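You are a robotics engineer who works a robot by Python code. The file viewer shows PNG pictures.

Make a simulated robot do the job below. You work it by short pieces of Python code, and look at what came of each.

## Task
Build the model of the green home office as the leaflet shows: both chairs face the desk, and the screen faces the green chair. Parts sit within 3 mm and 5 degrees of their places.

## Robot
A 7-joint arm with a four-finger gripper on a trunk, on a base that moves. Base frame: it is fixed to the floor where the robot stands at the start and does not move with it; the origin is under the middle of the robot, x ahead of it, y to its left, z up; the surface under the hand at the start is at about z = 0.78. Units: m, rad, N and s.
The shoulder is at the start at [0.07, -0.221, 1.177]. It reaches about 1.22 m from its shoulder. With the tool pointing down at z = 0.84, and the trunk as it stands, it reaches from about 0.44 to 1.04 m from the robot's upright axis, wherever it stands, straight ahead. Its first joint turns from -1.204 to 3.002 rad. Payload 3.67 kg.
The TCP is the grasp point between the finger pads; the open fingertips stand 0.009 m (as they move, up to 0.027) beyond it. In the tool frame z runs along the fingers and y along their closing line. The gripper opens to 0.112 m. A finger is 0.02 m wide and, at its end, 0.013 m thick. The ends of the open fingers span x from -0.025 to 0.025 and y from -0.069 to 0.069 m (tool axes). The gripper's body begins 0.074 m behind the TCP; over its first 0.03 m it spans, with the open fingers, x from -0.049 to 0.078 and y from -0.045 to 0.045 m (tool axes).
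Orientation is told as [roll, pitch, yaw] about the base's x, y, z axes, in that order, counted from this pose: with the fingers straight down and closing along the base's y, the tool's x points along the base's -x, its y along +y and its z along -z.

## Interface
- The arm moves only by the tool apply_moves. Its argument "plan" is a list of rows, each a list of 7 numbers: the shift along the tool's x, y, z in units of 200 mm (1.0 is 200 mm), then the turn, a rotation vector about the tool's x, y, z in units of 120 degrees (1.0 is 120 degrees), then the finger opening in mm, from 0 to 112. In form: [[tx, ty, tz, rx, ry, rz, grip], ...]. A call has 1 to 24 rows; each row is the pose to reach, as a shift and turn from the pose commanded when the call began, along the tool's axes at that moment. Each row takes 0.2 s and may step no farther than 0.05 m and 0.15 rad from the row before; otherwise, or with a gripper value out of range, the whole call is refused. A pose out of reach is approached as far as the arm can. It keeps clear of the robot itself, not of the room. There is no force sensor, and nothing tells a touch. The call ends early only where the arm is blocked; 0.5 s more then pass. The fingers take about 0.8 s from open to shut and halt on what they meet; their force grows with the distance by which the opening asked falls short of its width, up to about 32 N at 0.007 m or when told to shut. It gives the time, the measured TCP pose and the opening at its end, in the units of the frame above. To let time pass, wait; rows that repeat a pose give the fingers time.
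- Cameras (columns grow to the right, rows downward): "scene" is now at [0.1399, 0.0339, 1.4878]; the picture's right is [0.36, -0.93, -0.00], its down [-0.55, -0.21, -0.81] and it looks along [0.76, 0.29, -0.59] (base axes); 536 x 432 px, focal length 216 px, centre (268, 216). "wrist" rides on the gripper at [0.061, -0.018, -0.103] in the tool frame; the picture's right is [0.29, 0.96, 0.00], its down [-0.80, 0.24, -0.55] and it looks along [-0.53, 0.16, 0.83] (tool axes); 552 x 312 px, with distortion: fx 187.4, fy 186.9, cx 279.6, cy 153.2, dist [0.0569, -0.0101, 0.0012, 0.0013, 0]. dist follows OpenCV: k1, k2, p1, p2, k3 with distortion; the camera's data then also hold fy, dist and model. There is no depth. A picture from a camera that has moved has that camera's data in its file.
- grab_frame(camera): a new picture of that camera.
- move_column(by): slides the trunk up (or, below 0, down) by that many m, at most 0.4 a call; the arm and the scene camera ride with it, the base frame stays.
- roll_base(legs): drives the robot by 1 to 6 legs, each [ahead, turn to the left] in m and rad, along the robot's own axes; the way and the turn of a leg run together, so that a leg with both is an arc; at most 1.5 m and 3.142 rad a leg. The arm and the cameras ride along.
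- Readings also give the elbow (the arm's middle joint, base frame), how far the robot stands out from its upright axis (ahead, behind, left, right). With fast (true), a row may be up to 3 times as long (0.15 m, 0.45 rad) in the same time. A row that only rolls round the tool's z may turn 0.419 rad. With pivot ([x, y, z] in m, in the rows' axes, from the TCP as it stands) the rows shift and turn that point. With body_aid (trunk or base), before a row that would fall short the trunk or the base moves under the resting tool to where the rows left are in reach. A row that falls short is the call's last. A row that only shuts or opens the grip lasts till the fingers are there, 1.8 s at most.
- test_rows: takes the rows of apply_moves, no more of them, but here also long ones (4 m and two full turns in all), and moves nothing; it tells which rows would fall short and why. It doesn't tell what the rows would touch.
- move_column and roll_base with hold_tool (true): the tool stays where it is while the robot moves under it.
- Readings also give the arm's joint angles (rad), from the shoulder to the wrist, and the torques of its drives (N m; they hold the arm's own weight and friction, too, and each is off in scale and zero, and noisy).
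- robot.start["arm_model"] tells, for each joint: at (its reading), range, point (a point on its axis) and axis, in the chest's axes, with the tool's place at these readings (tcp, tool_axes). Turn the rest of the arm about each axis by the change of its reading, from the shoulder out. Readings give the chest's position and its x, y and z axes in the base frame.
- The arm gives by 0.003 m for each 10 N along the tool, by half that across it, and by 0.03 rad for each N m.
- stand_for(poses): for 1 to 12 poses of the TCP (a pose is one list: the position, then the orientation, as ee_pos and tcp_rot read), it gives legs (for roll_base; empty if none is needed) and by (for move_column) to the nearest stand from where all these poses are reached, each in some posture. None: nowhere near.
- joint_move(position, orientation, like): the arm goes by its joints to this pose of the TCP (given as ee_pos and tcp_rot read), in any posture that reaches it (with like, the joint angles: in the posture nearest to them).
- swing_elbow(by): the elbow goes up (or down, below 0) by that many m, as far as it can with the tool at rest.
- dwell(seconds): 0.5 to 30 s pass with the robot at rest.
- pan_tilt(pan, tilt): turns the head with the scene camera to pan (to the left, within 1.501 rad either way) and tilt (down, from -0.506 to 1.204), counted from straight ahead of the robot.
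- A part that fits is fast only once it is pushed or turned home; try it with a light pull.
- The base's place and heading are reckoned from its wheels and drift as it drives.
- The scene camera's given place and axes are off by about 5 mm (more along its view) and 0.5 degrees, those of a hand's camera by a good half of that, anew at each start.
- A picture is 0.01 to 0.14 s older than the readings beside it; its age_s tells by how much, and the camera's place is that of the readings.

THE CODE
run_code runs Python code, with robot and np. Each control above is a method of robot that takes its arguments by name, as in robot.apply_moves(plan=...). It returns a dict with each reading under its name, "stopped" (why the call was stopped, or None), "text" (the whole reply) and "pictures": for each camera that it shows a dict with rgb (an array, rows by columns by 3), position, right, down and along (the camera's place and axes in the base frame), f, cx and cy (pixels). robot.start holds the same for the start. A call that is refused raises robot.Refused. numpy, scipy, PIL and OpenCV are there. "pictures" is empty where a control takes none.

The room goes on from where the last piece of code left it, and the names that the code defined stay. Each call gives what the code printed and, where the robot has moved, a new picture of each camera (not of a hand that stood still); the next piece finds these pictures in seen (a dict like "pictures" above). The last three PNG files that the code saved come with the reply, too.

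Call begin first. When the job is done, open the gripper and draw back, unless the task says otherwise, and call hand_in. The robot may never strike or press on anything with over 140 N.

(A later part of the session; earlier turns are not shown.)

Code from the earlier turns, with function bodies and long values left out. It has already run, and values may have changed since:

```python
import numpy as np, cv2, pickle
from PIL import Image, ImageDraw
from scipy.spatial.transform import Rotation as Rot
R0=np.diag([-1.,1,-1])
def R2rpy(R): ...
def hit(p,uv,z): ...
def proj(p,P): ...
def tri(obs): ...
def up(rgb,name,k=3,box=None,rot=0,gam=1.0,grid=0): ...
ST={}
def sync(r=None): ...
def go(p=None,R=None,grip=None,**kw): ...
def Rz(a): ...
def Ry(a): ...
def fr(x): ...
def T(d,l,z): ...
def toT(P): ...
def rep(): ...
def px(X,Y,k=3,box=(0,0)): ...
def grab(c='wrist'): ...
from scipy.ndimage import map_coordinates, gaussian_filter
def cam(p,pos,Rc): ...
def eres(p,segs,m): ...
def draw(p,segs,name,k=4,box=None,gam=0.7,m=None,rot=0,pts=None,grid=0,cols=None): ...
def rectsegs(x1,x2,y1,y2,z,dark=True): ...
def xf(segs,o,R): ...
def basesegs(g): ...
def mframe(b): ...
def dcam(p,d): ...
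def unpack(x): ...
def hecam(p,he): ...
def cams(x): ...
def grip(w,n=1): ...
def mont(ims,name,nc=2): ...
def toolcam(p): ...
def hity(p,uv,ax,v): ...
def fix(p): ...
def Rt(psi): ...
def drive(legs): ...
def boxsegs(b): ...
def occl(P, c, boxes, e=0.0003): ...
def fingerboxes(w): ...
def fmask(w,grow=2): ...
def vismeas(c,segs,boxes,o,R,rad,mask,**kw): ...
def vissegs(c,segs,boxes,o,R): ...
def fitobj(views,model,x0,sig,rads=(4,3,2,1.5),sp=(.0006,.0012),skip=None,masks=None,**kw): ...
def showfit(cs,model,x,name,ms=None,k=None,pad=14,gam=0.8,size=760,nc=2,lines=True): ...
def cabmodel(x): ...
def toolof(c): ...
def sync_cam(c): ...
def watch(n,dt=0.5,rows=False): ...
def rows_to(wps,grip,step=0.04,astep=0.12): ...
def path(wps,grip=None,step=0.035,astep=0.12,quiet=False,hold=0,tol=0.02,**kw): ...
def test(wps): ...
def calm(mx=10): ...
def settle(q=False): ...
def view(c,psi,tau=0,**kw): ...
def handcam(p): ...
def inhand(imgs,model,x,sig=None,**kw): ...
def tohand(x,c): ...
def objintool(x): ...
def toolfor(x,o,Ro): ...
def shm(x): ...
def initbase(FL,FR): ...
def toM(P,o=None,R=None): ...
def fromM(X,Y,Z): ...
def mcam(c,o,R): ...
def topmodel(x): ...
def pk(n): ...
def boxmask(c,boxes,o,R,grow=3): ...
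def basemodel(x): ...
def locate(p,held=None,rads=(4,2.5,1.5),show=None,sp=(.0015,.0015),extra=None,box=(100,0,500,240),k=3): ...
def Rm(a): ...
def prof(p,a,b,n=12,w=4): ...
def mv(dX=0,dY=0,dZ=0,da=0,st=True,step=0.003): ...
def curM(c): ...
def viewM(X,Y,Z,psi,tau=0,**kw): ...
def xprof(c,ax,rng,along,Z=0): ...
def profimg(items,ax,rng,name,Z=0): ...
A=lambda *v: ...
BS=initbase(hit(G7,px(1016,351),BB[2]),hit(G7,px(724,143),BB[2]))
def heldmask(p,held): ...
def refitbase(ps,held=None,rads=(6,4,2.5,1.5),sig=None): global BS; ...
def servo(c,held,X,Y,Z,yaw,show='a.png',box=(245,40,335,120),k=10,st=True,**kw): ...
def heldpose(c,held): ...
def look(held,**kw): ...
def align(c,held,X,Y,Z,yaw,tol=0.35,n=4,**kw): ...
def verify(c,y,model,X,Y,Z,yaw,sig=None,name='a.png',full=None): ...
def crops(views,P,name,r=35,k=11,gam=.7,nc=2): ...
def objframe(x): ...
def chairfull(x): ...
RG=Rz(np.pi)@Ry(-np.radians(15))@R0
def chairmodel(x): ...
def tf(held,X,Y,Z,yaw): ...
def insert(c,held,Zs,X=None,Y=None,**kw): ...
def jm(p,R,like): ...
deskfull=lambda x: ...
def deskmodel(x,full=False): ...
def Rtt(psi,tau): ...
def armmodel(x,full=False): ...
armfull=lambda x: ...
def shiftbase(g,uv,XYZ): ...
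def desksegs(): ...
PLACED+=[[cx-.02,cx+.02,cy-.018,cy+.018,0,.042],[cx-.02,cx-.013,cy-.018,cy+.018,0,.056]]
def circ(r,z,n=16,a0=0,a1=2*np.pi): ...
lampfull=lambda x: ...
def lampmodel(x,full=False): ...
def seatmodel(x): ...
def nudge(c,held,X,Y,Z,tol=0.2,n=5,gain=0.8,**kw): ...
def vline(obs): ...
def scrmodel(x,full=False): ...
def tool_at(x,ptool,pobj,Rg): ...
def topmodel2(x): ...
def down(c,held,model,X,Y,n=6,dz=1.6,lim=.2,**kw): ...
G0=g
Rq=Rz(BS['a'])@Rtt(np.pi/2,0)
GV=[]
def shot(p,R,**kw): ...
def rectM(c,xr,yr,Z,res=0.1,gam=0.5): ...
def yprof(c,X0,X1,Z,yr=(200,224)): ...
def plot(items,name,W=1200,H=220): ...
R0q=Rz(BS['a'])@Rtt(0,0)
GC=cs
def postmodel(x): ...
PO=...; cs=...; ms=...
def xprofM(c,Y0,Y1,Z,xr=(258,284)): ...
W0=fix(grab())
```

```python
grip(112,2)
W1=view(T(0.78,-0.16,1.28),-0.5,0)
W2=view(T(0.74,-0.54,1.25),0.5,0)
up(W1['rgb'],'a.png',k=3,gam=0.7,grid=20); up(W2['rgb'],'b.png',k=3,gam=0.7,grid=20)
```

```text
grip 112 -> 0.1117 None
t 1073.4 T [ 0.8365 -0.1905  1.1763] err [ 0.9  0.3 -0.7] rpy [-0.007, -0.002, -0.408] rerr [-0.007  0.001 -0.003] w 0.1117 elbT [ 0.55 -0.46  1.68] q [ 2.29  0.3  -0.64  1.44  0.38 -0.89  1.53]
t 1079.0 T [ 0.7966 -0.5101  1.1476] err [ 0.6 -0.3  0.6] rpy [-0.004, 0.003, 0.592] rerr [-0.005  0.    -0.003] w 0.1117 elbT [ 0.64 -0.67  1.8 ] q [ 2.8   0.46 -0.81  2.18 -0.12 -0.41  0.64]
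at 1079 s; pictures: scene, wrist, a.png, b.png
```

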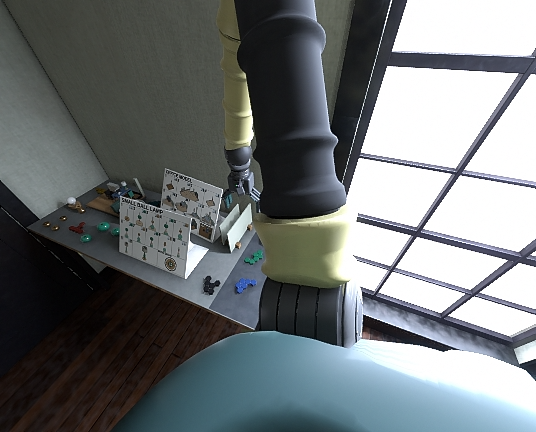

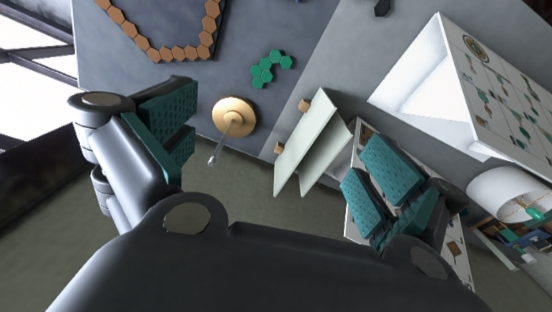

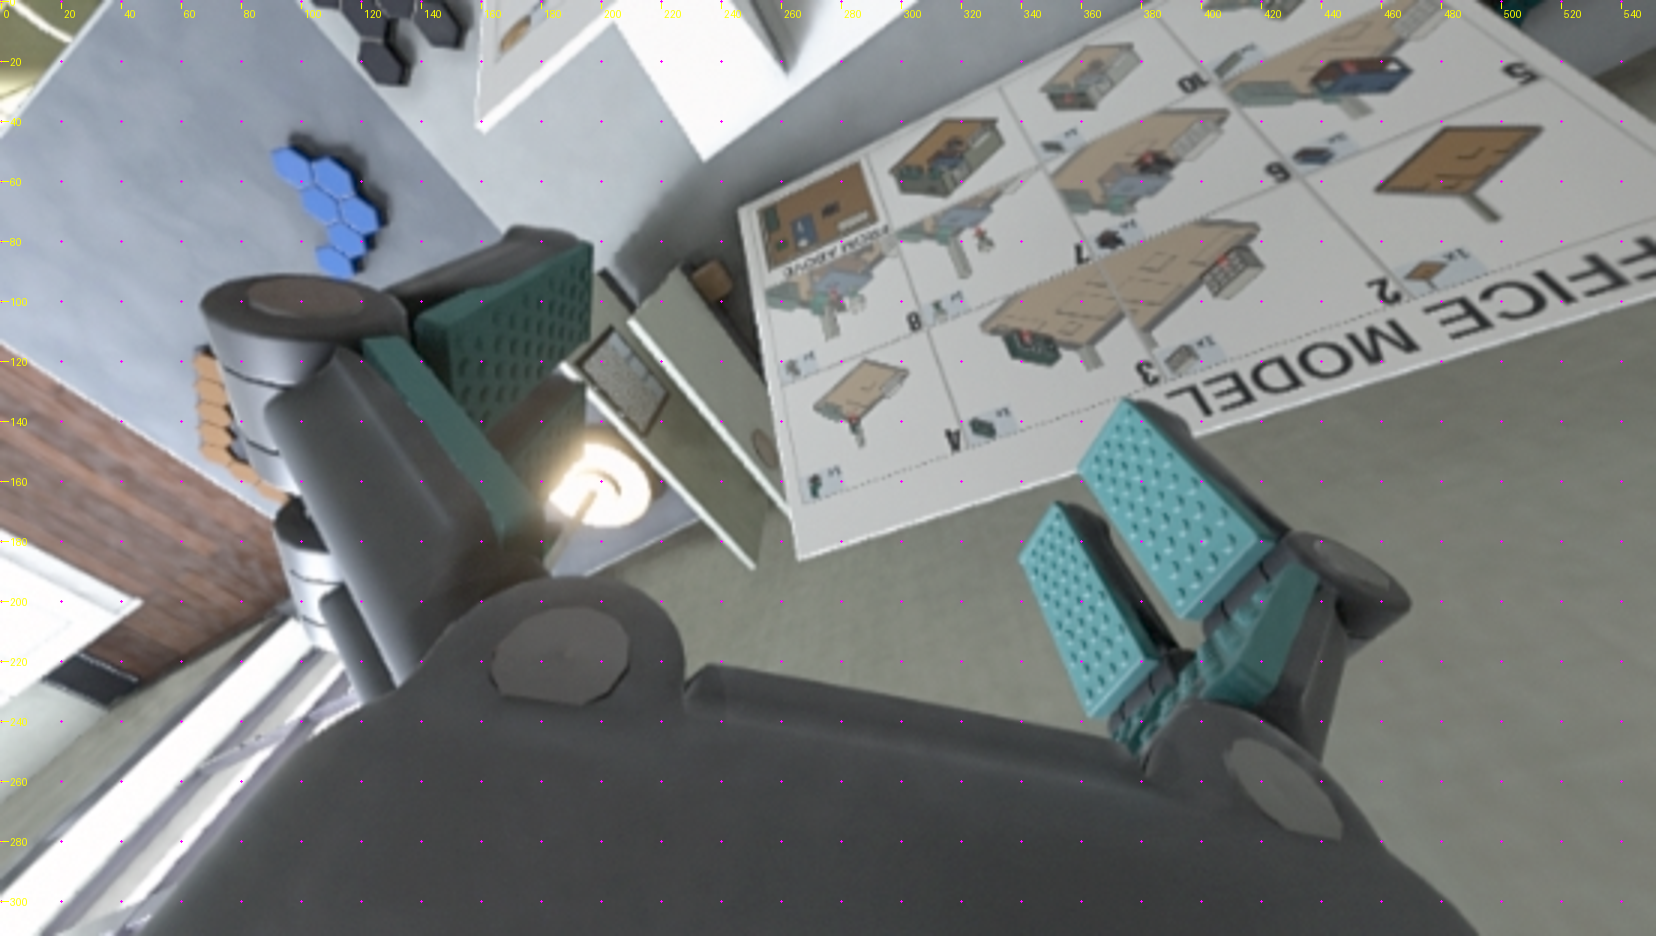

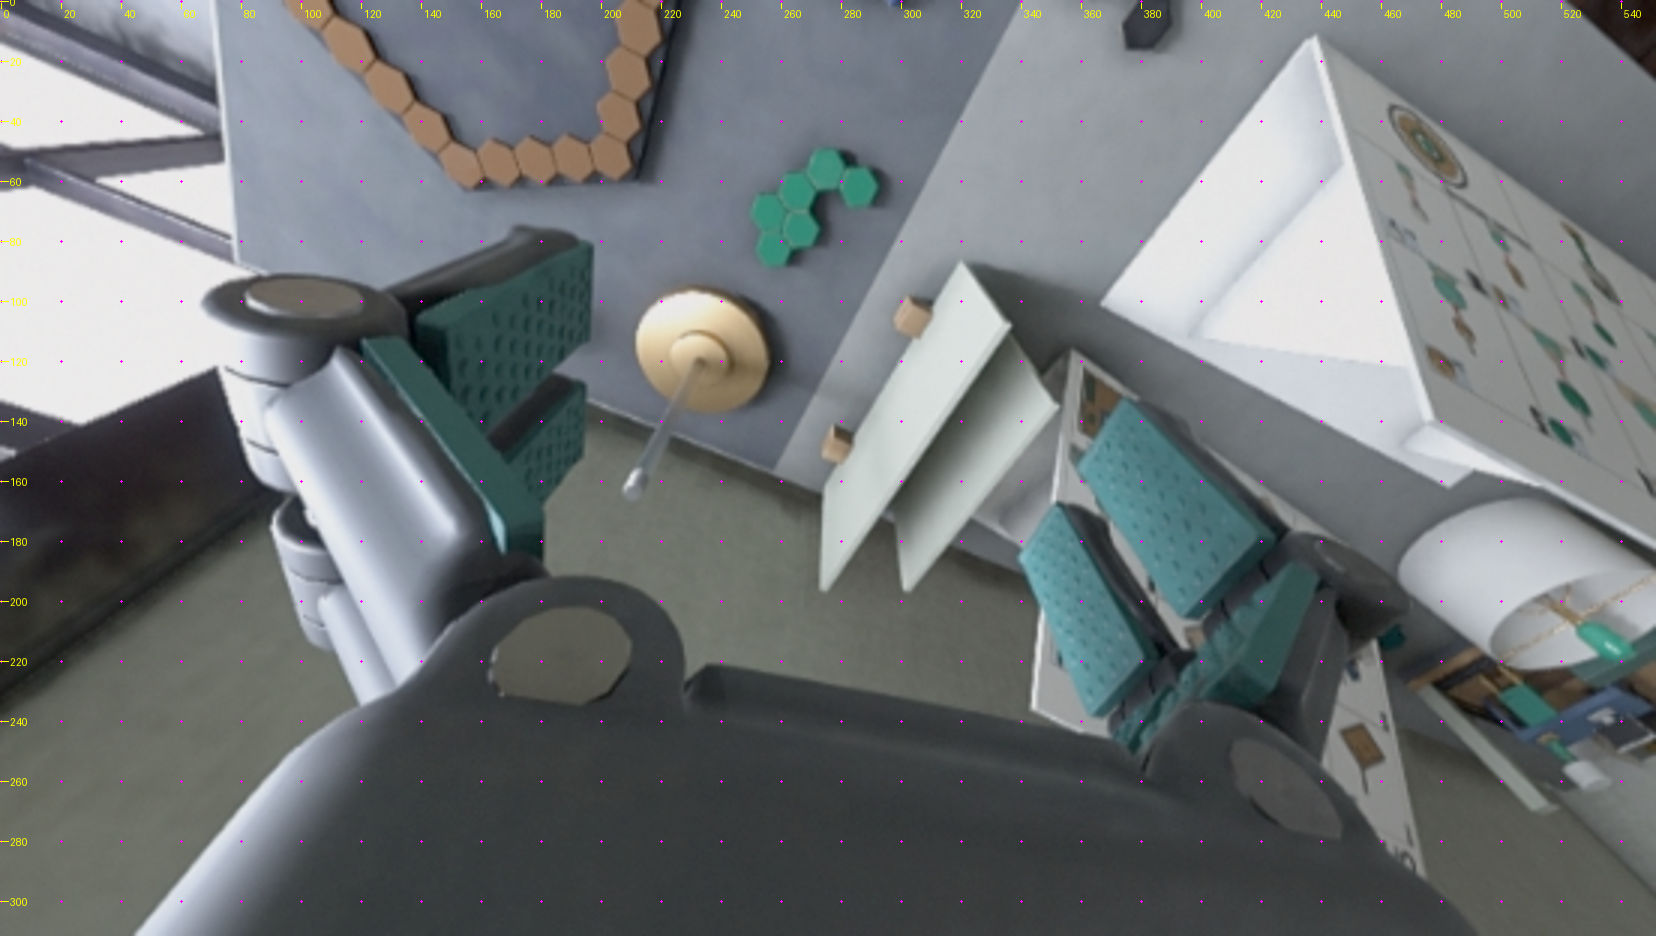

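```python
W3=view(T(0.70,-0.40,1.21),0.2,5)
def tr(obs):
    r=tri(obs); return toT(r[0] if isinstance(r,tuple) else r)
print('long near top',tr([(W0,px(746,154)),(W1,px(565,368)),(W2,px(1008,326))]))
print('long far top',tr([(W0,px(682,476)),(W1,px(754,566)),(W2,px(824,590))]))
print('long near bot',tr([(W0,px(765,138)),(W1,px(603,272)),(W2,px(963,263))]))
print('short near top',tr([(W0,px(826,236)),(W1,px(632,318)),(W2,px(1056,405))]))
print('short far top',tr([(W0,px(760,466)),(W2,px(906,590))]))
print('short near bot',tr([(W0,px(828,202)),(W1,px(680,268))]))
print('office leaflet top corner',tr([(W0,px(829,530)),(W1,px(800,559)),(W2,px(1032,708))]))
print('office leaflet foot corner',tr([(W0,px(905,213)),(W1,px(739,210)),(W2,px(1072,350))]))
print('lamp leaflet top corner',tr([(W0,px(1043,120)),(W1,px(480,132)),(W2,px(1430,420))]))
print('rod top',tr([(W0,px(404,366)),(W2,px(632,490))]))
print('table front',toT(hit(W2,px(1562,0),.779)),toT(hit(W1,px(0,135),.779)),'back',toT(hit(W2,px(595,402),.779)),toT(hit(W2,px(1020,570),.779)))
up(W3['rgb'],'a.png',k=3,gam=0.7,grid=20)
```

```text
t 1083.0 T [ 0.77   -0.385   1.1135] err [-1.   1.   0.6] rpy [0.019, -0.083, 0.301] rerr [-0.006 -0.001  0.007] w 0.1117 elbT [ 0.58 -0.55  1.75] q [ 2.53  0.35 -0.61  2.03  0.11 -0.37  0.93]
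long near top [ 0.8075 -0.3978  0.9265]
long far top [ 1.0444 -0.3912  0.9262]
long near bot [ 0.7979 -0.4009  0.79  ]
short near top [ 0.824  -0.3382  0.9258]
short far top [ 1.0147 -0.3319  0.9244]
short near bot [ 0.8248 -0.3389  0.7981]
office leaflet top corner [ 0.9638 -0.2878  1.0434]
office leaflet foot corner [ 0.8129 -0.2733  0.785 ]
lamp leaflet top corner [ 0.7307 -0.2785  1.0451]
rod top [ 0.9658 -0.5547  0.9917]
table front [ 0.4988 -0.1642  0.779 ] [ 0.5187 -0.7242  0.779 ] back [ 1.0649 -0.626   0.779 ] [ 1.0479 -0.1427  0.779 ]
at 1083 s; pictures: scene, wrist, a.png
```

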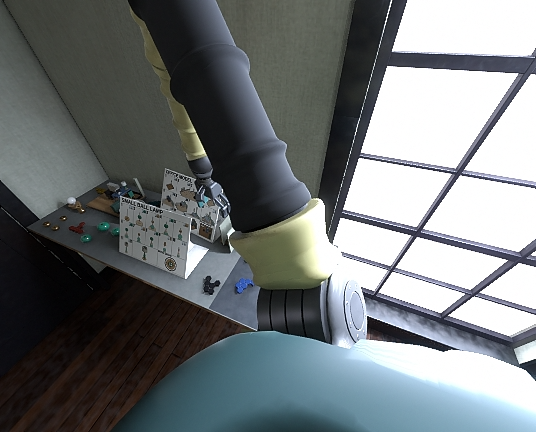

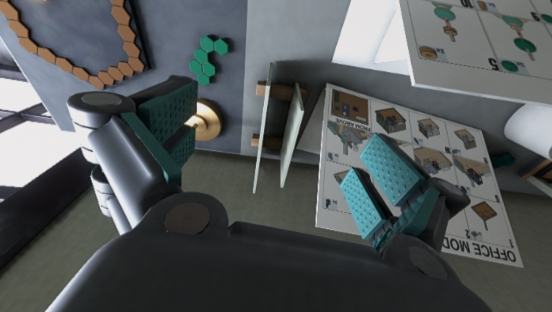

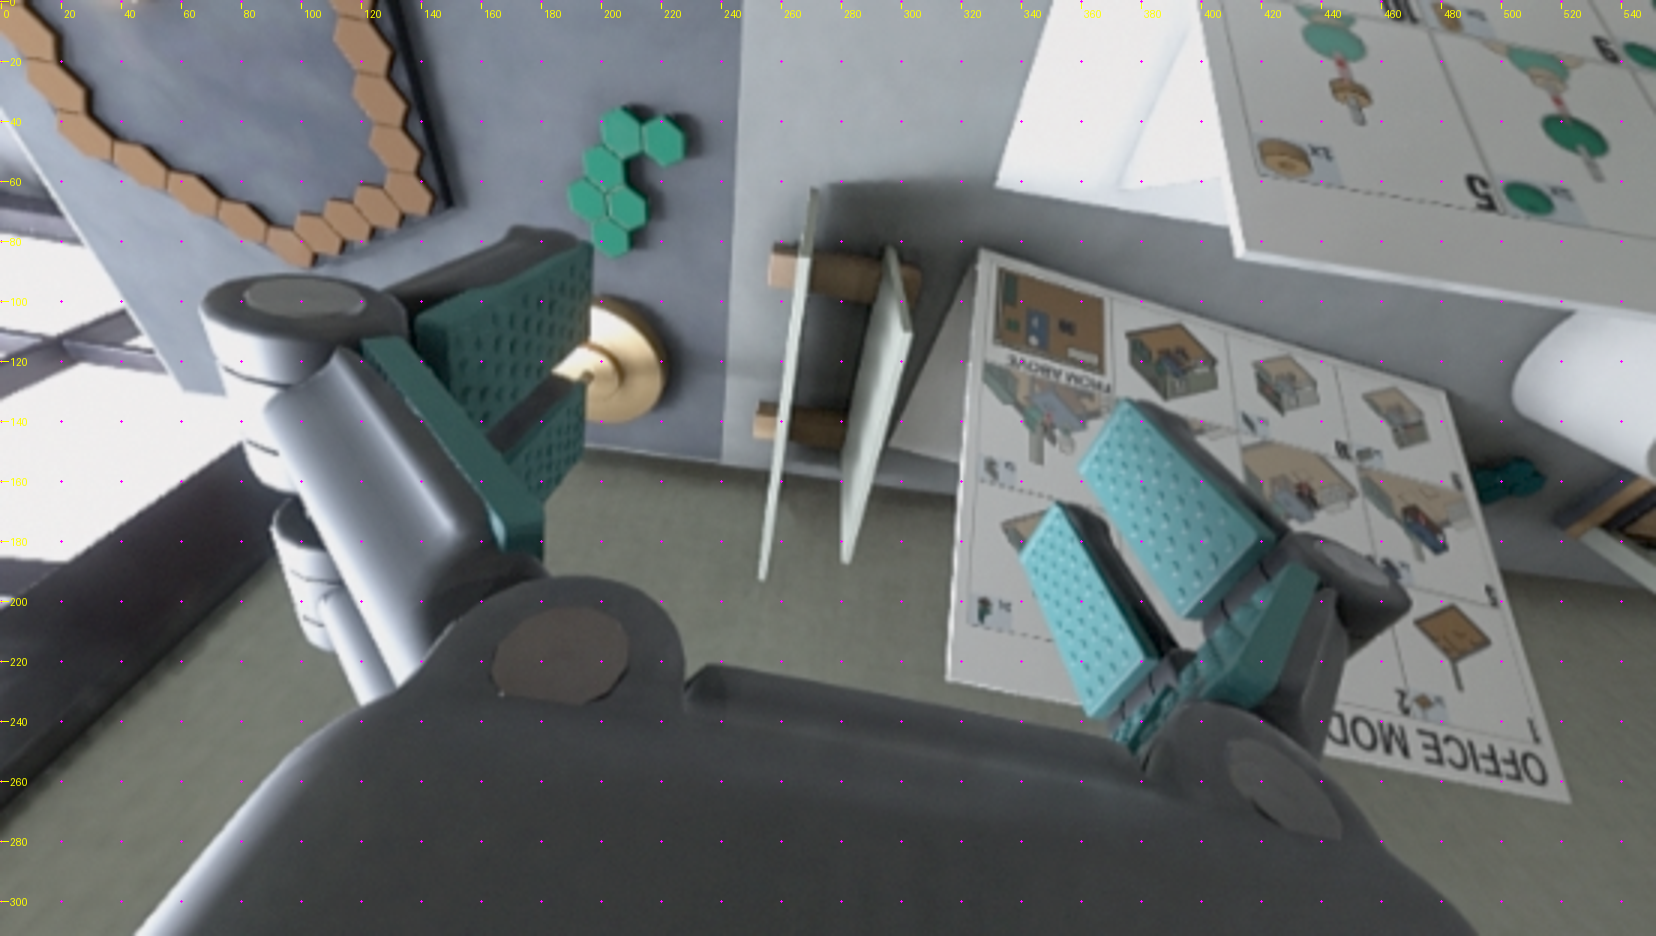

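```python
def wallmodel(x):
    o,R=objframe(x); b=[-x['L']/2,x['L']/2,-x['t']/2,x['t']/2,0,x['H']]
    return o,R,boxsegs(b),[b]
def twowalls(x):
    xa={k[:-1]:v for k,v in x.items() if k.endswith('1')}; xb={k[:-1]:v for k,v in x.items() if k.endswith('2')}
    oa,Ra,Sa,Ba=wallmodel(xa); ob,Rb,Sb,Bb=wallmodel(xb)
    o2=Ra.T@(ob-oa); R2=Ra.T@Rb
    return oa,Ra,Sa+xf(Sb,o2,R2),Ba+[[o2[0]-xb['L']/2,o2[0]+xb['L']/2,o2[1]-.001,o2[1]+.001,0,xb['H']-.003]]
x0={}
for i,(d,l,L) in enumerate([(0.921,-0.3948,.248),(0.9195,-0.335,.19)]):
    x0.update({k+str(i+1):v for k,v in dict(d=d,l=l,z=.781,a=np.pi+0.03,rx=0,ry=0,L=L,t=.005,H=.145).items()})
sg={k+str(i):v for i in (1,2) for k,v in dict(d=.003,l=.002,z=.003,a=.01,rx=.02,L=.003,t=.0005,H=.004).items()}
WW,cs,ms=fitobj([W0,W1,W2,W3],twowalls,x0,sg,rads=(3,2,1.5,1.2))
showfit(cs,twowalls,WW,'a.png',ms,nc=4,size=650,pad=8)
WA={k[:-1]:v for k,v in WW.items() if k.endswith('1')}; WB={k[:-1]:v for k,v in WW.items() if k.endswith('2')}
def face(c,x,side,res=0.4,gam=0.7):
    o,R=objframe(x); X,Z=np.meshgrid(np.arange(-135,135,res),np.arange(155,-5,-res))
    P=np.c_[X.ravel(),np.full(X.size,side*x['t']*500),Z.ravel()]/1000@R.T+o; uv=proj(c,P).reshape(*X.shape,2).astype(np.float32)
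    im=cv2.remap(c['rgb'],uv[...,0],uv[...,1],cv2.INTER_CUBIC); im=Image.fromarray((255*(im/255.)**gam).astype(np.uint8)); d=ImageDraw.Draw(im)
    for x_ in range(-120,135,20): u=(x_+135)/res; d.line([(u,0),(u,8)],fill=(255,255,0)); d.text((u+2,8),str(x_),fill=(255,0,0))
    for z_ in range(0,155,20): v=(155-z_)/res; d.line([(0,v),(8,v)],fill=(255,255,0)); d.text((10,v-5),str(z_),fill=(255,0,0))
    return im
mont([face(cs[1],WA,-1),face(cs[1],WB,-1),face(cs[2],WA,1),face(cs[2],WB,1)],'b.png',2)
```

```text
d1=921.1(0.7) l1=-395.5(0.5) z1=778.3(1.6) a1=3172.8(1.1) rx1=22.3(1.9) L1=248.8(1.1) t1=0.3(0.1) H1=148.6(1.1) d2=919.0(0.7) l2=-336.2(0.5) z2=785.3(1.9) a2=3169.7(1.6) rx2=10.4(2.0) L2=192.2(0.9) t2=3.6(0.2) H2=147.2(1.8)
n [196, 217, 304, 270] med [0.18, 0.1, 0.12, 0.17] dcam max 0.8
at 1083 s; pictures: b.png
```

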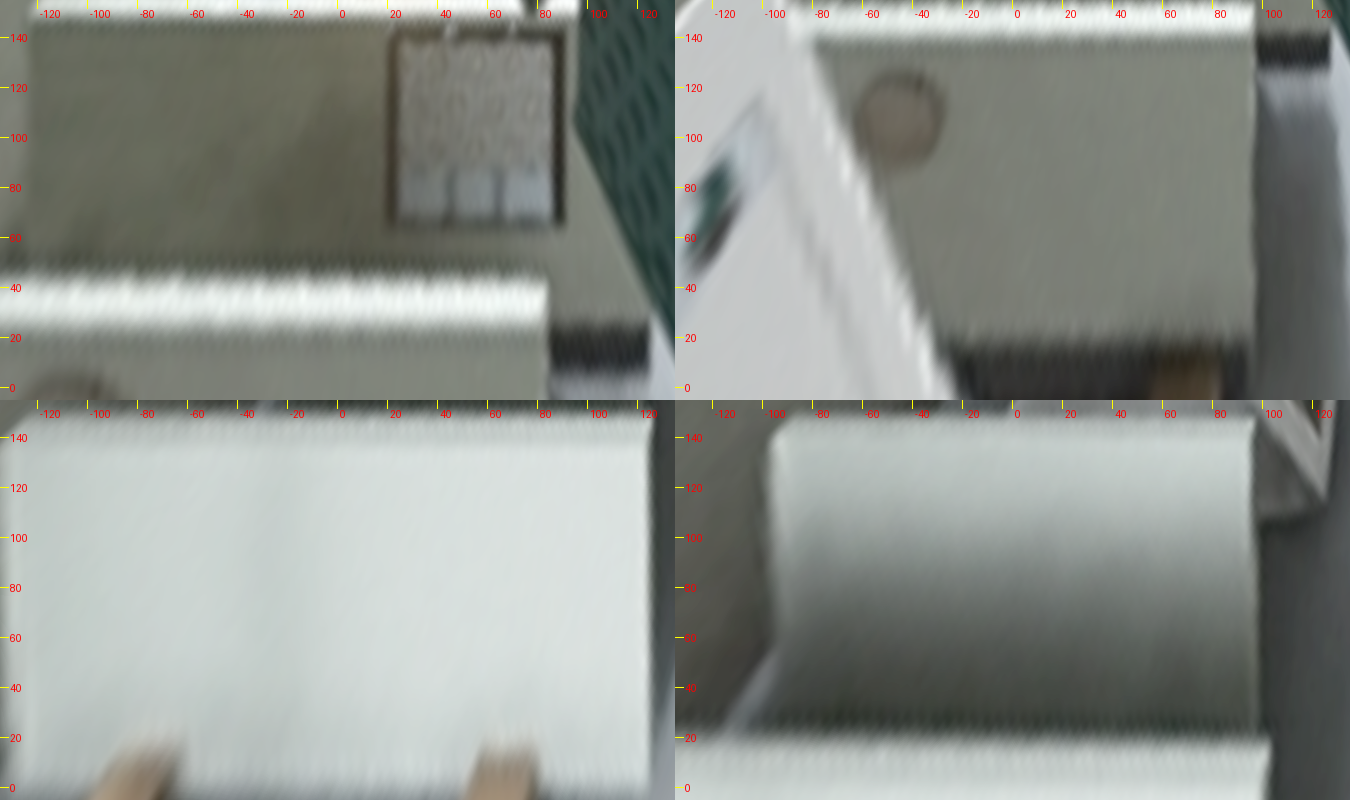

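```python
WA.update(t=0.005,z=0.781,H=0.1455,rx=0.02); 
def RGt(tau): return Rz(np.pi)@Ry(-np.radians(tau))@R0
print(np.abs(RGt(15)-RG).max())
def wgrasp(x,xg,tau,zt=0.005):
    return tool_at(x,(0,0.0005,zt),(xg,0,x['H']),RGt(tau))
pG,RGw=wgrasp(WA,0.052,-5); print(toT(pG),R2rpy(RGw))
test([(pG+[0,0,0.12],RGw),(pG,RGw),(pG+[0,0,0.2],RGw),(pG+[0,0,0.32],RGw)])
go(pG+[0,0,0.15]+T(-0.03,-0.02,0),RGw,grip=30,quiet=True); calm(); W4=fix(grab())
go(pG+[0,0,0.06]+T(-0.03,0,0),RGw,quiet=True); calm(); rep(); W5=fix(grab())
mont([draw(v,[],None,5,(220,0,360,200),0.7,grid=10) for v in (W4,W5)],'a.png',2)
```

```text
0.0
[ 0.8694 -0.3946  0.9315] [-0.0201  0.0872  0.4175]
every row is in reach
t 1089.6 T [ 0.8401 -0.3946  0.99  ] err [ 0.6  0.  -1.5] rpy [-0.021, 0.092, 0.415] rerr [-0.003  0.004 -0.002] w 0.0297 elbT [ 0.72 -0.56  1.64] q [ 2.4   0.67 -0.55  1.81  0.01 -0.46  0.76]
at 1090 s; pictures: scene, wrist, a.png
```

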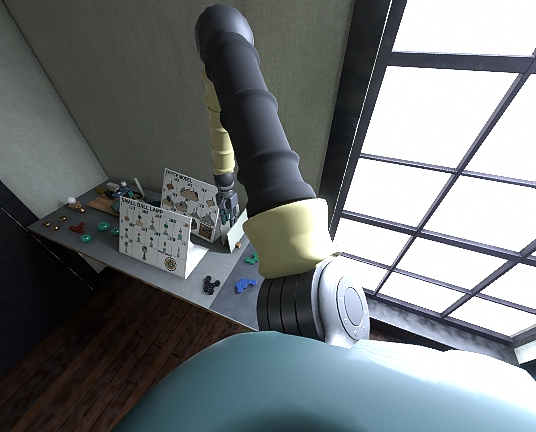

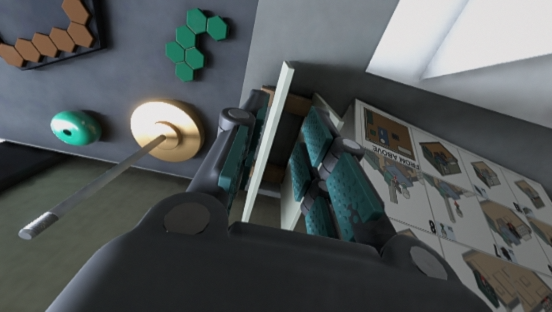

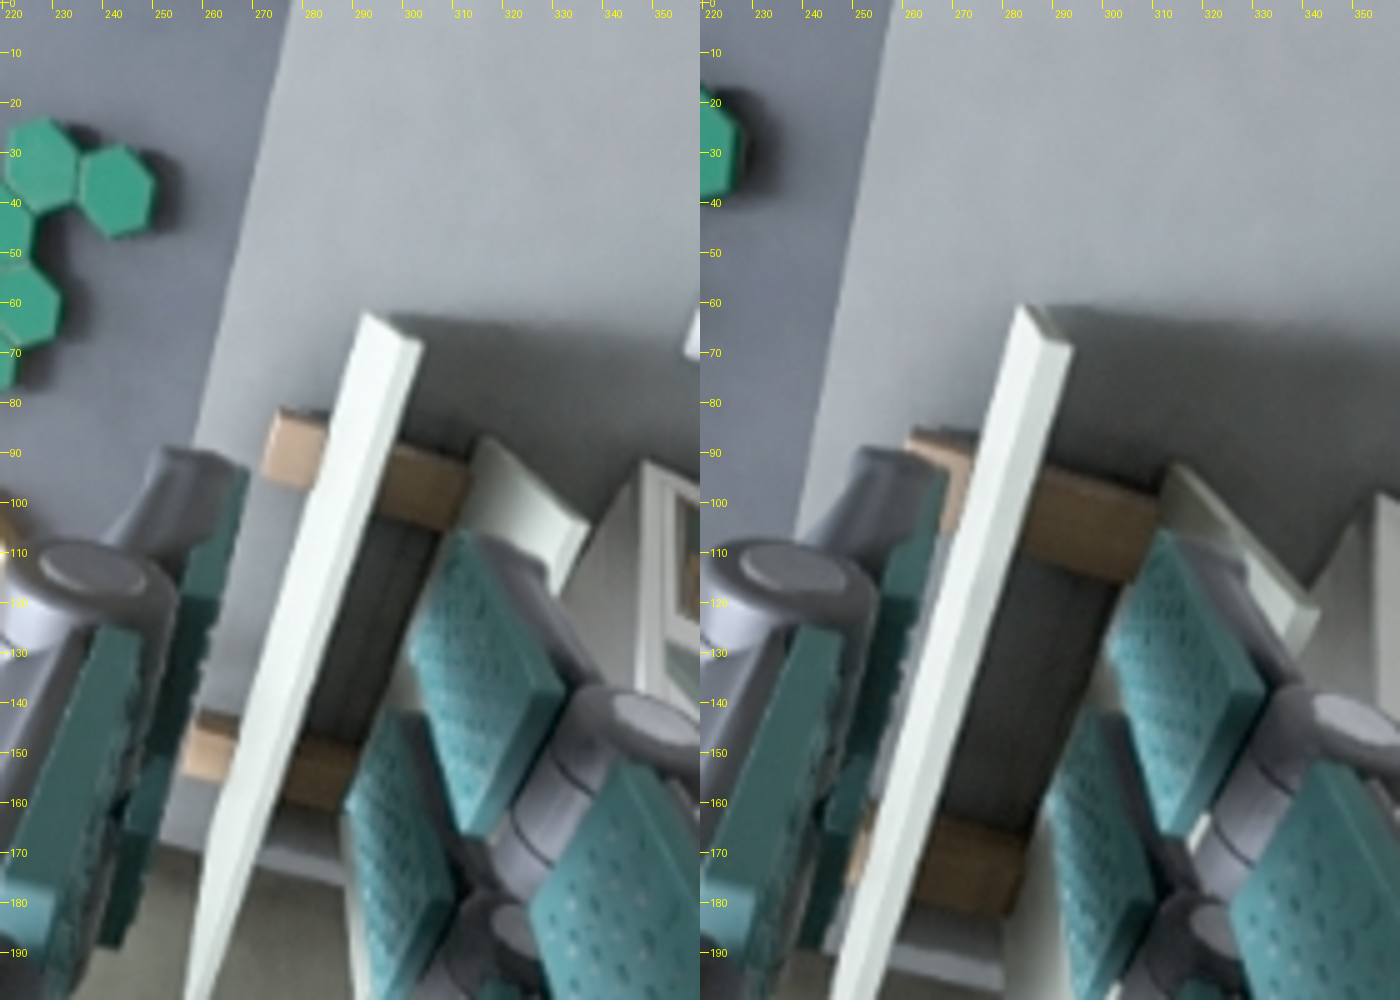

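```python
def nonsil(c,x):
    o,R,S,B=wallmodel(x); b=np.array(B[0]).reshape(3,2); cc=R.T@(c['position']-o); out=[]
    for i,s in enumerate(S):
        fr_=[]
        for a in range(3):
            if abs(s[0][a]-s[1][a])<1e-9:
                hi=abs(s[0][a]-b[a,1])<1e-9; fr_.append(cc[a]>b[a,1] if hi else cc[a]<b[a,0])
        if fr_[0]==fr_[1]: out.append(i)
    return out
S_=wallmodel(WA)[2]
for i,s in enumerate(S_): print(i,np.round(s[0]*1000),np.round(s[1]*1000),end=' | ')
VW=[W0,W1,W2,W3,W4,W5]
def wmask(v,other=None):
    m=fmask(v['w']).copy()
    if other is not None:
        o,R,S,B=wallmodel(other); m|=boxmask(v,B,o,R,grow=2)
    return m
sk={i:nonsil(v,WA) for i,v in enumerate(VW)}; print(sk)
topi=[i for i,s in enumerate(S_) if min(s[0][2],s[1][2])>0.1 and abs(s[0][0]-s[1][0])>0.1]
sk[1]=[i for i in sk[1] if i not in topi]; sk[5]=[i for i in sk[5] if i not in topi]
masks=[wmask(v,WB if i in (1,) else None) for i,v in enumerate(VW)]
WA2,cs,ms=fitobj(VW,wallmodel,WA,dict(d=.003,l=.002,z=.002,a=.01,rx=.02,L=.002,t=.0005,H=.003),rads=(3,2,1.5,1.2),skip=sk,masks=masks,trim=1.0)
showfit(cs,wallmodel,WA2,'c.png',ms,nc=6,size=800,pad=6)
```

```text
0 [-124.   -2.  146.] [124.  -2. 146.] | 1 [124.  -2. 146.] [124.   2. 146.] | 2 [124.   2. 146.] [-124.    2.  146.] | 3 [-124.    2.  146.] [-124.   -2.  146.] | 4 [-124.   -2.    0.] [124.  -2.   0.] | 5 [124.  -2.   0.] [124.   2.   0.] | 6 [124.   2.   0.] [-124.    2.    0.] | 7 [-124.    2.    0.] [-124.   -2.    0.] | 8 [-124.   -2.    0.] [-124.   -2.  146.] | 9 [124.  -2.   0.] [124.  -2. 146.] | 10 [124.   2.   0.] [124.   2. 146.] | 11 [-124.    2.    0.] [-124.    2.  146.] | {0: [0, 1, 6, 7, 9, 11], 1: [0, 1, 6, 7, 9, 11], 2: [1, 2, 4, 7, 8, 10], 3: [1, 2, 4, 7, 8, 10], 4: [1, 2, 4, 7, 8, 10], 5: [1, 2, 4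, 7, 8, 10]}
d=922.2(0.6) l=-396.4(0.4) z=782.6(1.3) a=3171.3(1.1) rx=27.3(1.4) L=249.5(1.1) t=2.5(0.2) H=141.5(0.9)
n [67, 92, 119, 120, 87, 60] med [0.25, 0.18, 0.04, 0.34, 0.06, 0.06] dcam max 1.3
at 1090 s; pictures: none, as the robot has not moved
```

```python
o,R,S,B=wallmodel(WA2)
mont([draw(cs[i],vissegs(cs[i],S,B,o,R),None,8,bx,0.9,m=ms[i],grid=10) for i,bx in ((4,(265,50,315,150)),(5,(255,50,305,150)),(3,(245,55,285,155)))],'a.png',3)
def wprof(c,x,x0,x1,z,yr=(-16,16)):
    o,R=objframe(x); Ys=np.arange(*yr,0.1); Xs=np.linspace(x0,x1,30); X,Y=np.meshgrid(Xs,Ys); P=np.c_[X.ravel(),Y.ravel(),np.full(X.size,z)]/1000@R.T+o
    uv=proj(c,P); im=c['rgb'].astype(float); return Ys,np.stack([map_coordinates(im[...,k],[uv[:,1],uv[:,0]],order=3).reshape(X.shape).mean(1) for k in range(3)],1)
H_=WA2['H']*1000
plot([('W5 95-115',wprof(cs[5],WA2,95,115,H_)),('W5 20-50',wprof(cs[5],WA2,20,50,H_)),('W4 0-40',wprof(cs[4],WA2,0,40,H_)),('W3 0-40',wprof(cs[3],WA2,0,40,H_))],'b.png')
for c_ in cs: print(np.round(R.T@(c_['position']-o)*1000))
```

```text
[177. -27. 531.]
[ 135. -228.  503.]
[186. 151. 464.]
[224.   9. 428.]
[134.  44. 406.]
[134.  20. 317.]
at 1090 s; pictures: a.png, b.png
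```

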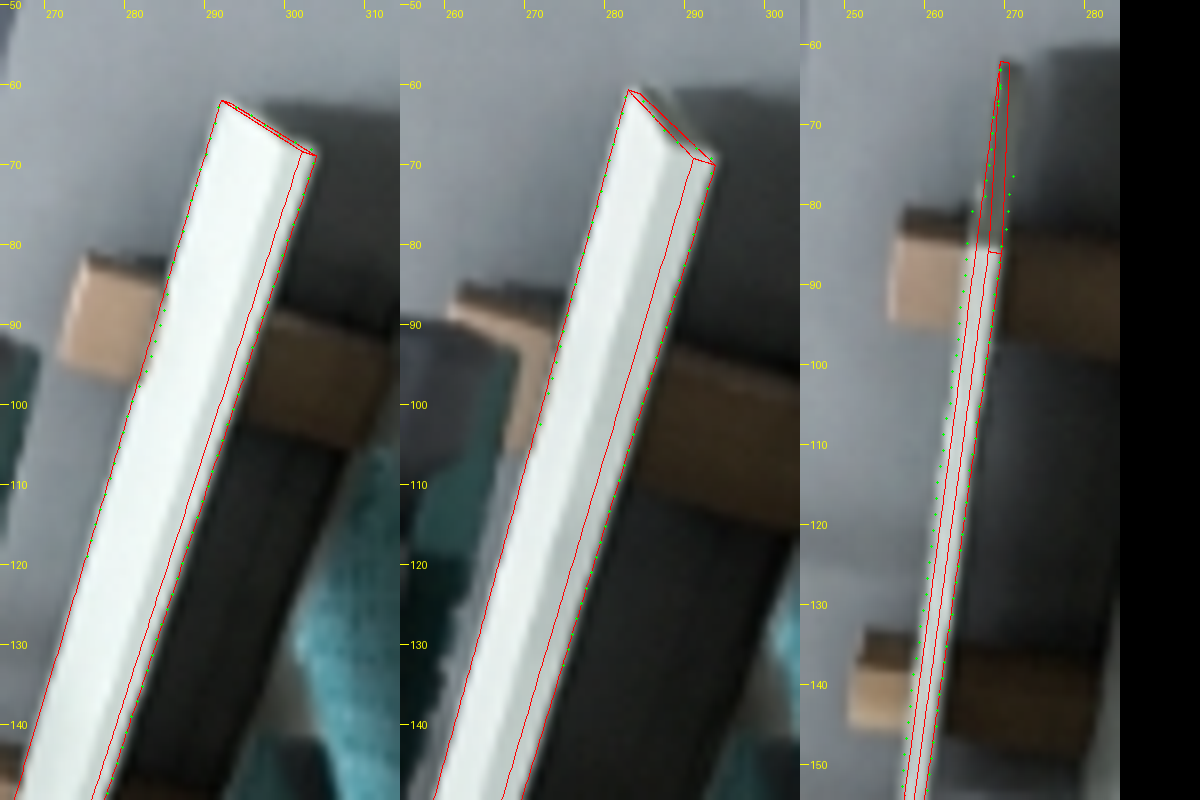

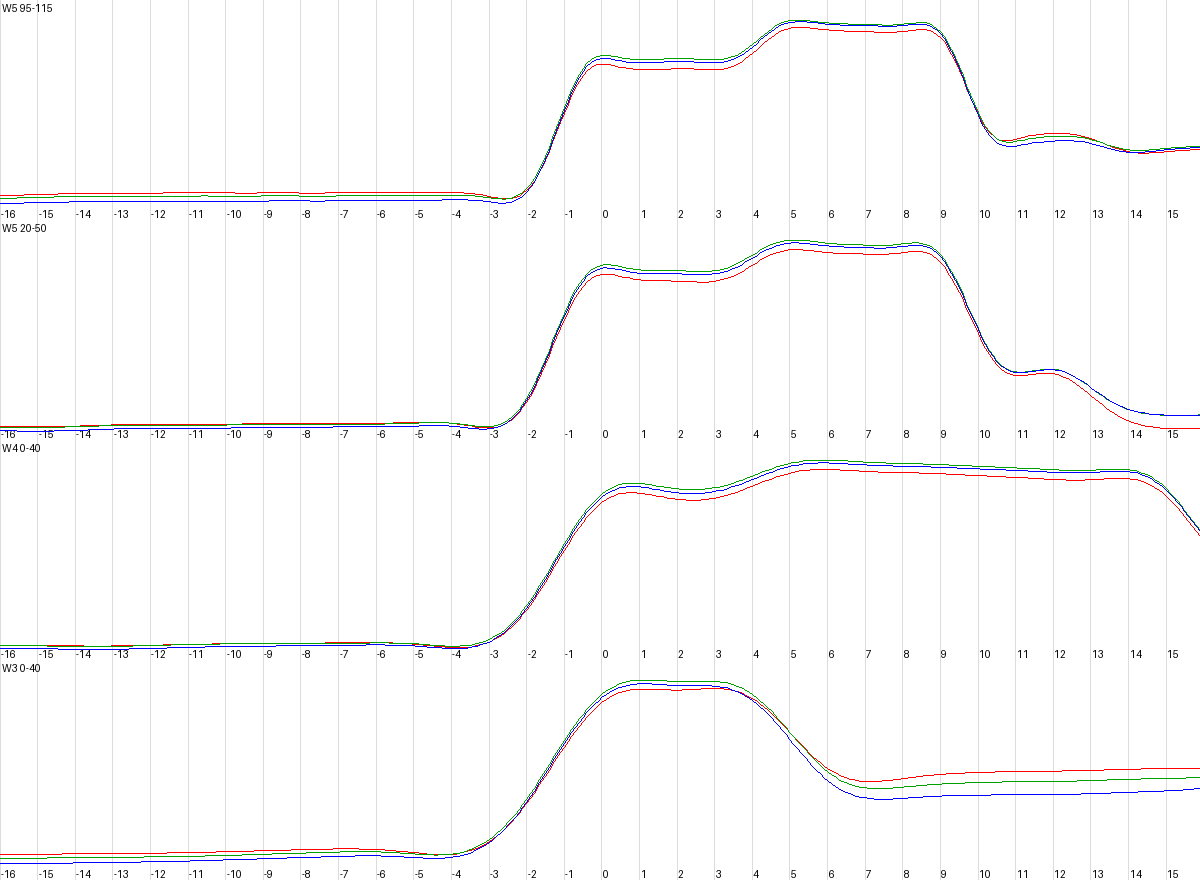

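```python
WA3=dict(WA2); WA3.update(t=0.0052,rx=0.0085,l=WA2['l']+0.00125)
sk={i:nonsil(v,WA3) for i,v in enumerate(VW)}
for j in (1,4,5): sk[j]=[i for i in sk[j] if i not in (0,2)]
WA3,cs,ms=fitobj(VW,wallmodel,WA3,dict(d=.003,l=.002,z=.002,a=.01,rx=.02,ry=.003,L=.002,H=.003),rads=(1.5,1.2,1.2),skip=sk,masks=masks,trim=1.0)
o,R,S,B=wallmodel(WA3)
mont([draw(cs[i],vissegs(cs[i],S,B,o,R),None,8,bx,0.9,m=ms[i],grid=10) for i,bx in ((4,(265,50,315,150)),(5,(255,50,305,150)),(3,(245,55,285,155)),(2,(290,70,350,170)))],'a.png',4)
print('top z',WA3['z']+WA3['H'])
```

```text
d=922.0(0.6) l=-395.6(0.4) z=786.4(1.3) a=3172.0(1.0) rx=4.7(1.1) ry=0.8(2.2) L=249.3(0.9) H=141.3(0.8)
n [67, 89, 121, 125, 128, 84] med [0.3, 0.29, 0.03, 0.28, 0.06, 0.05] dcam max 1.4
top z 0.9277099256125463
at 1090 s; pictures: a.png
```

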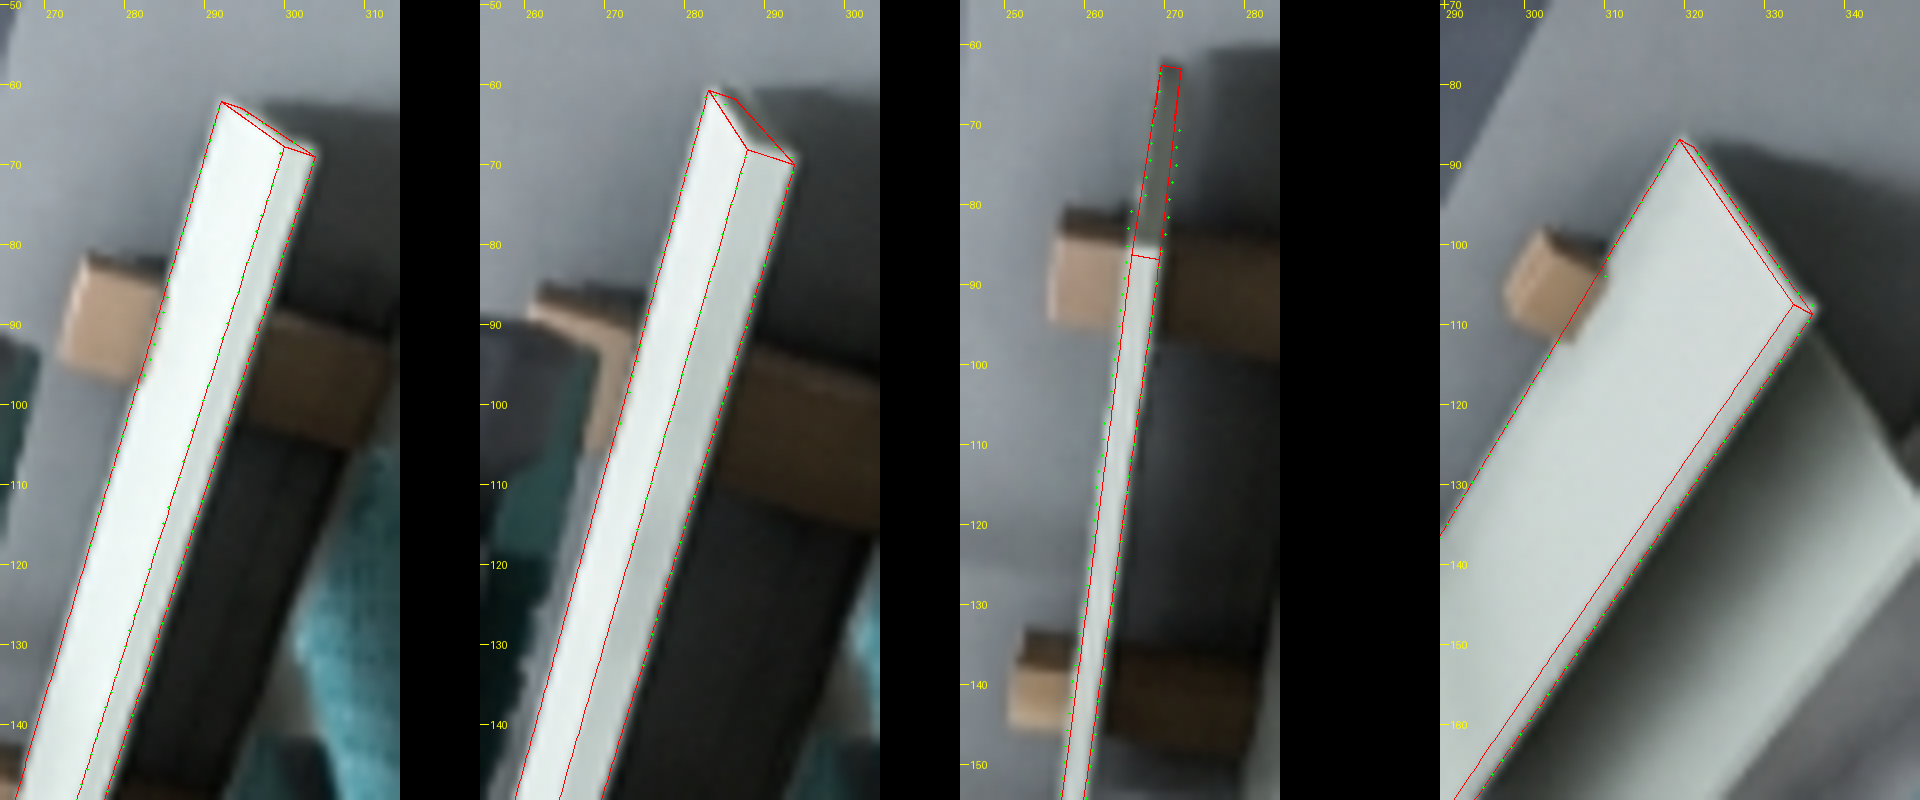

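```python
WA=dict(WA3); WA['ry']=0
sync_cam(cs[5])
pG,RGw=wgrasp(WA,0.052,-5)
go(pG+[0,0,0.04],RGw,step=0.015,quiet=True); calm()
go(pG,RGw,step=0.008,quiet=True); calm(); rep(); W6=fix(grab())
def fit1(v,x,sig=None,sp=(.001,.001),keep=(0,2),**kw):
    sk={0:[i for i in nonsil(v,x) if i not in keep]}
    return fitobj([v],wallmodel,x,sig or {},rads=kw.pop('rads',(2.5,1.5,1.2)),skip=sk,trim=1.0,sp=sp,**kw)
X2,cs,ms=fit1(W6,WA)
yw=tohand(WA,cs[0]); ot,Rto=objintool(yw); print('grasp pt in tool',(ot+Rto@[0.052,0,WA['H']])*1000, Rot.from_matrix(Rto@RGt(-5)).as_rotvec())
o,R,S,B=wallmodel(WA); draw(cs[0],vissegs(cs[0],S,B,o,R),'a.png',5,(220,0,360,230),0.8,m=ms[0],grid=10)
```

```text
resync mm [ 0.4  0.1 -0.6] [-0.0031  0.0026 -0.0023]
t 1096.6 T [ 0.8711 -0.3964  0.933 ] err [0.6 0.5 0.3] rpy [-0.005, 0.088, 0.423] rerr [-0.001  0.001  0.005] w 0.0297 elbT [ 0.76 -0.55  1.59] q [ 2.3   0.77 -0.49  1.72  0.   -0.42  0.71]

n [229] med [0.07] dcam max 1.5
grasp pt in tool [2.2449 0.0681 5.8031] [-0.002  -0.0003  0.0045]
at 1097 s; pictures: scene, wrist, a.png
```

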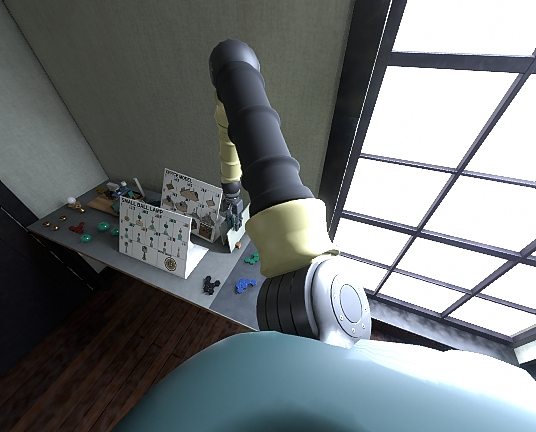

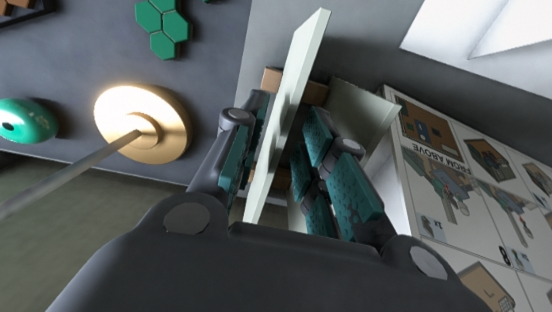

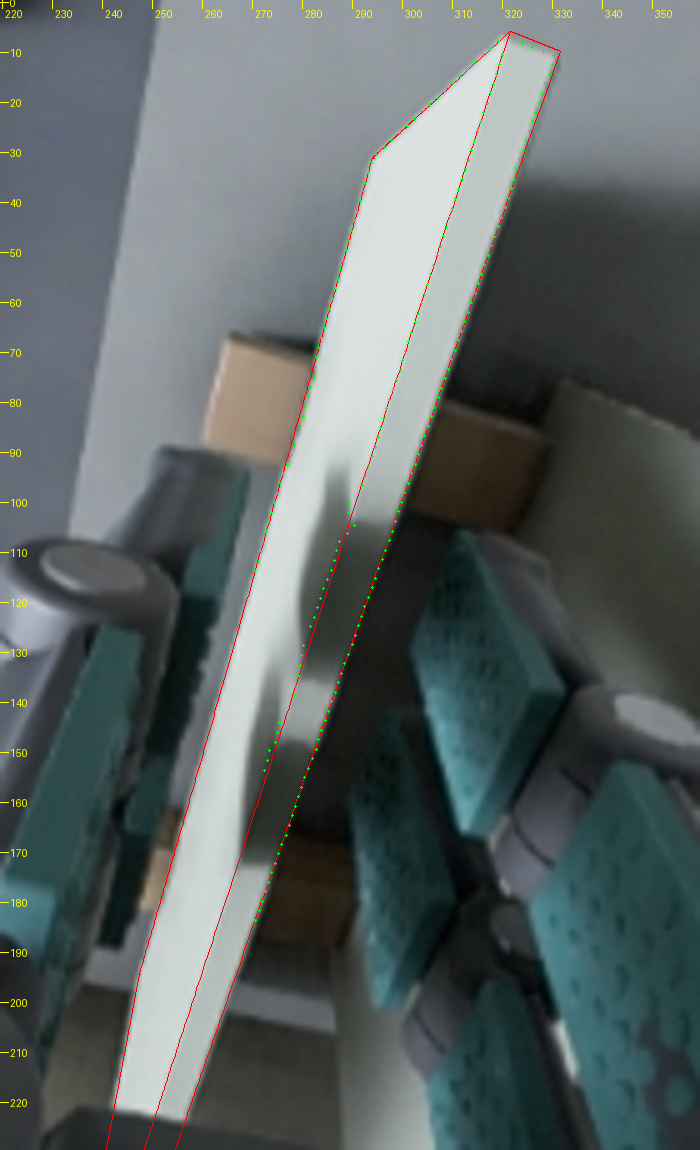

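```python
VW2=VW+[W6]; sk={i:nonsil(v,WA) for i,v in enumerate(VW2)}
for j in (1,4,5,6): sk[j]=[i for i in sk[j] if i not in (0,2)]
WA,cs,ms=fitobj(VW2,wallmodel,WA,dict(d=.003,l=.002,z=.002,a=.01,rx=.02,L=.002,H=.003),rads=(1.5,1.2,1.2),skip=sk,masks=masks+[fmask(W6['w'])],trim=1.0)
yw=tohand(WA,cs[-1]); print(objintool(yw)[0])
for w in (20,12,8,0): grip(w,2)
calm(); rep(); W7=fix(grab()); print(ST['r']['joint torques'])
up(W7['rgb'],'a.png',k=5,box=(200,0,380,230),gam=0.8,grid=10)
```

```text
d=921.3(0.5) l=-395.4(0.3) z=788.3(1.1) a=3172.7(0.9) rx=4.6(1.0) L=248.9(0.9) H=140.5(0.8)
n [68, 90, 121, 127, 128, 84, 231] med [0.28, 0.3, 0.03, 0.28, 0.05, 0.05, 0.08] dcam max 1.3
[-0.0618 -0.      0.1407]
grip 20 -> 0.0197 None
grip 12 -> 0.0117 None
grip 8 -> 0.0071 None
grip 0 -> 0.0071 None
t 1101.2 T [ 0.8714 -0.3968  0.933 ] err [0.9 0.2 0.3] rpy [-0.004, 0.087, 0.423] rerr [0.001 0.    0.005] w 0.0071 elbT [ 0.76 -0.55  1.59] q [ 2.3   0.77 -0.49  1.72  0.   -0.42  0.71]
[30.45, -29.03, -0.07, -7.61, 0.24, 0.14, -0.02]
at 1101 s; pictures: scene, wrist, a.png
```

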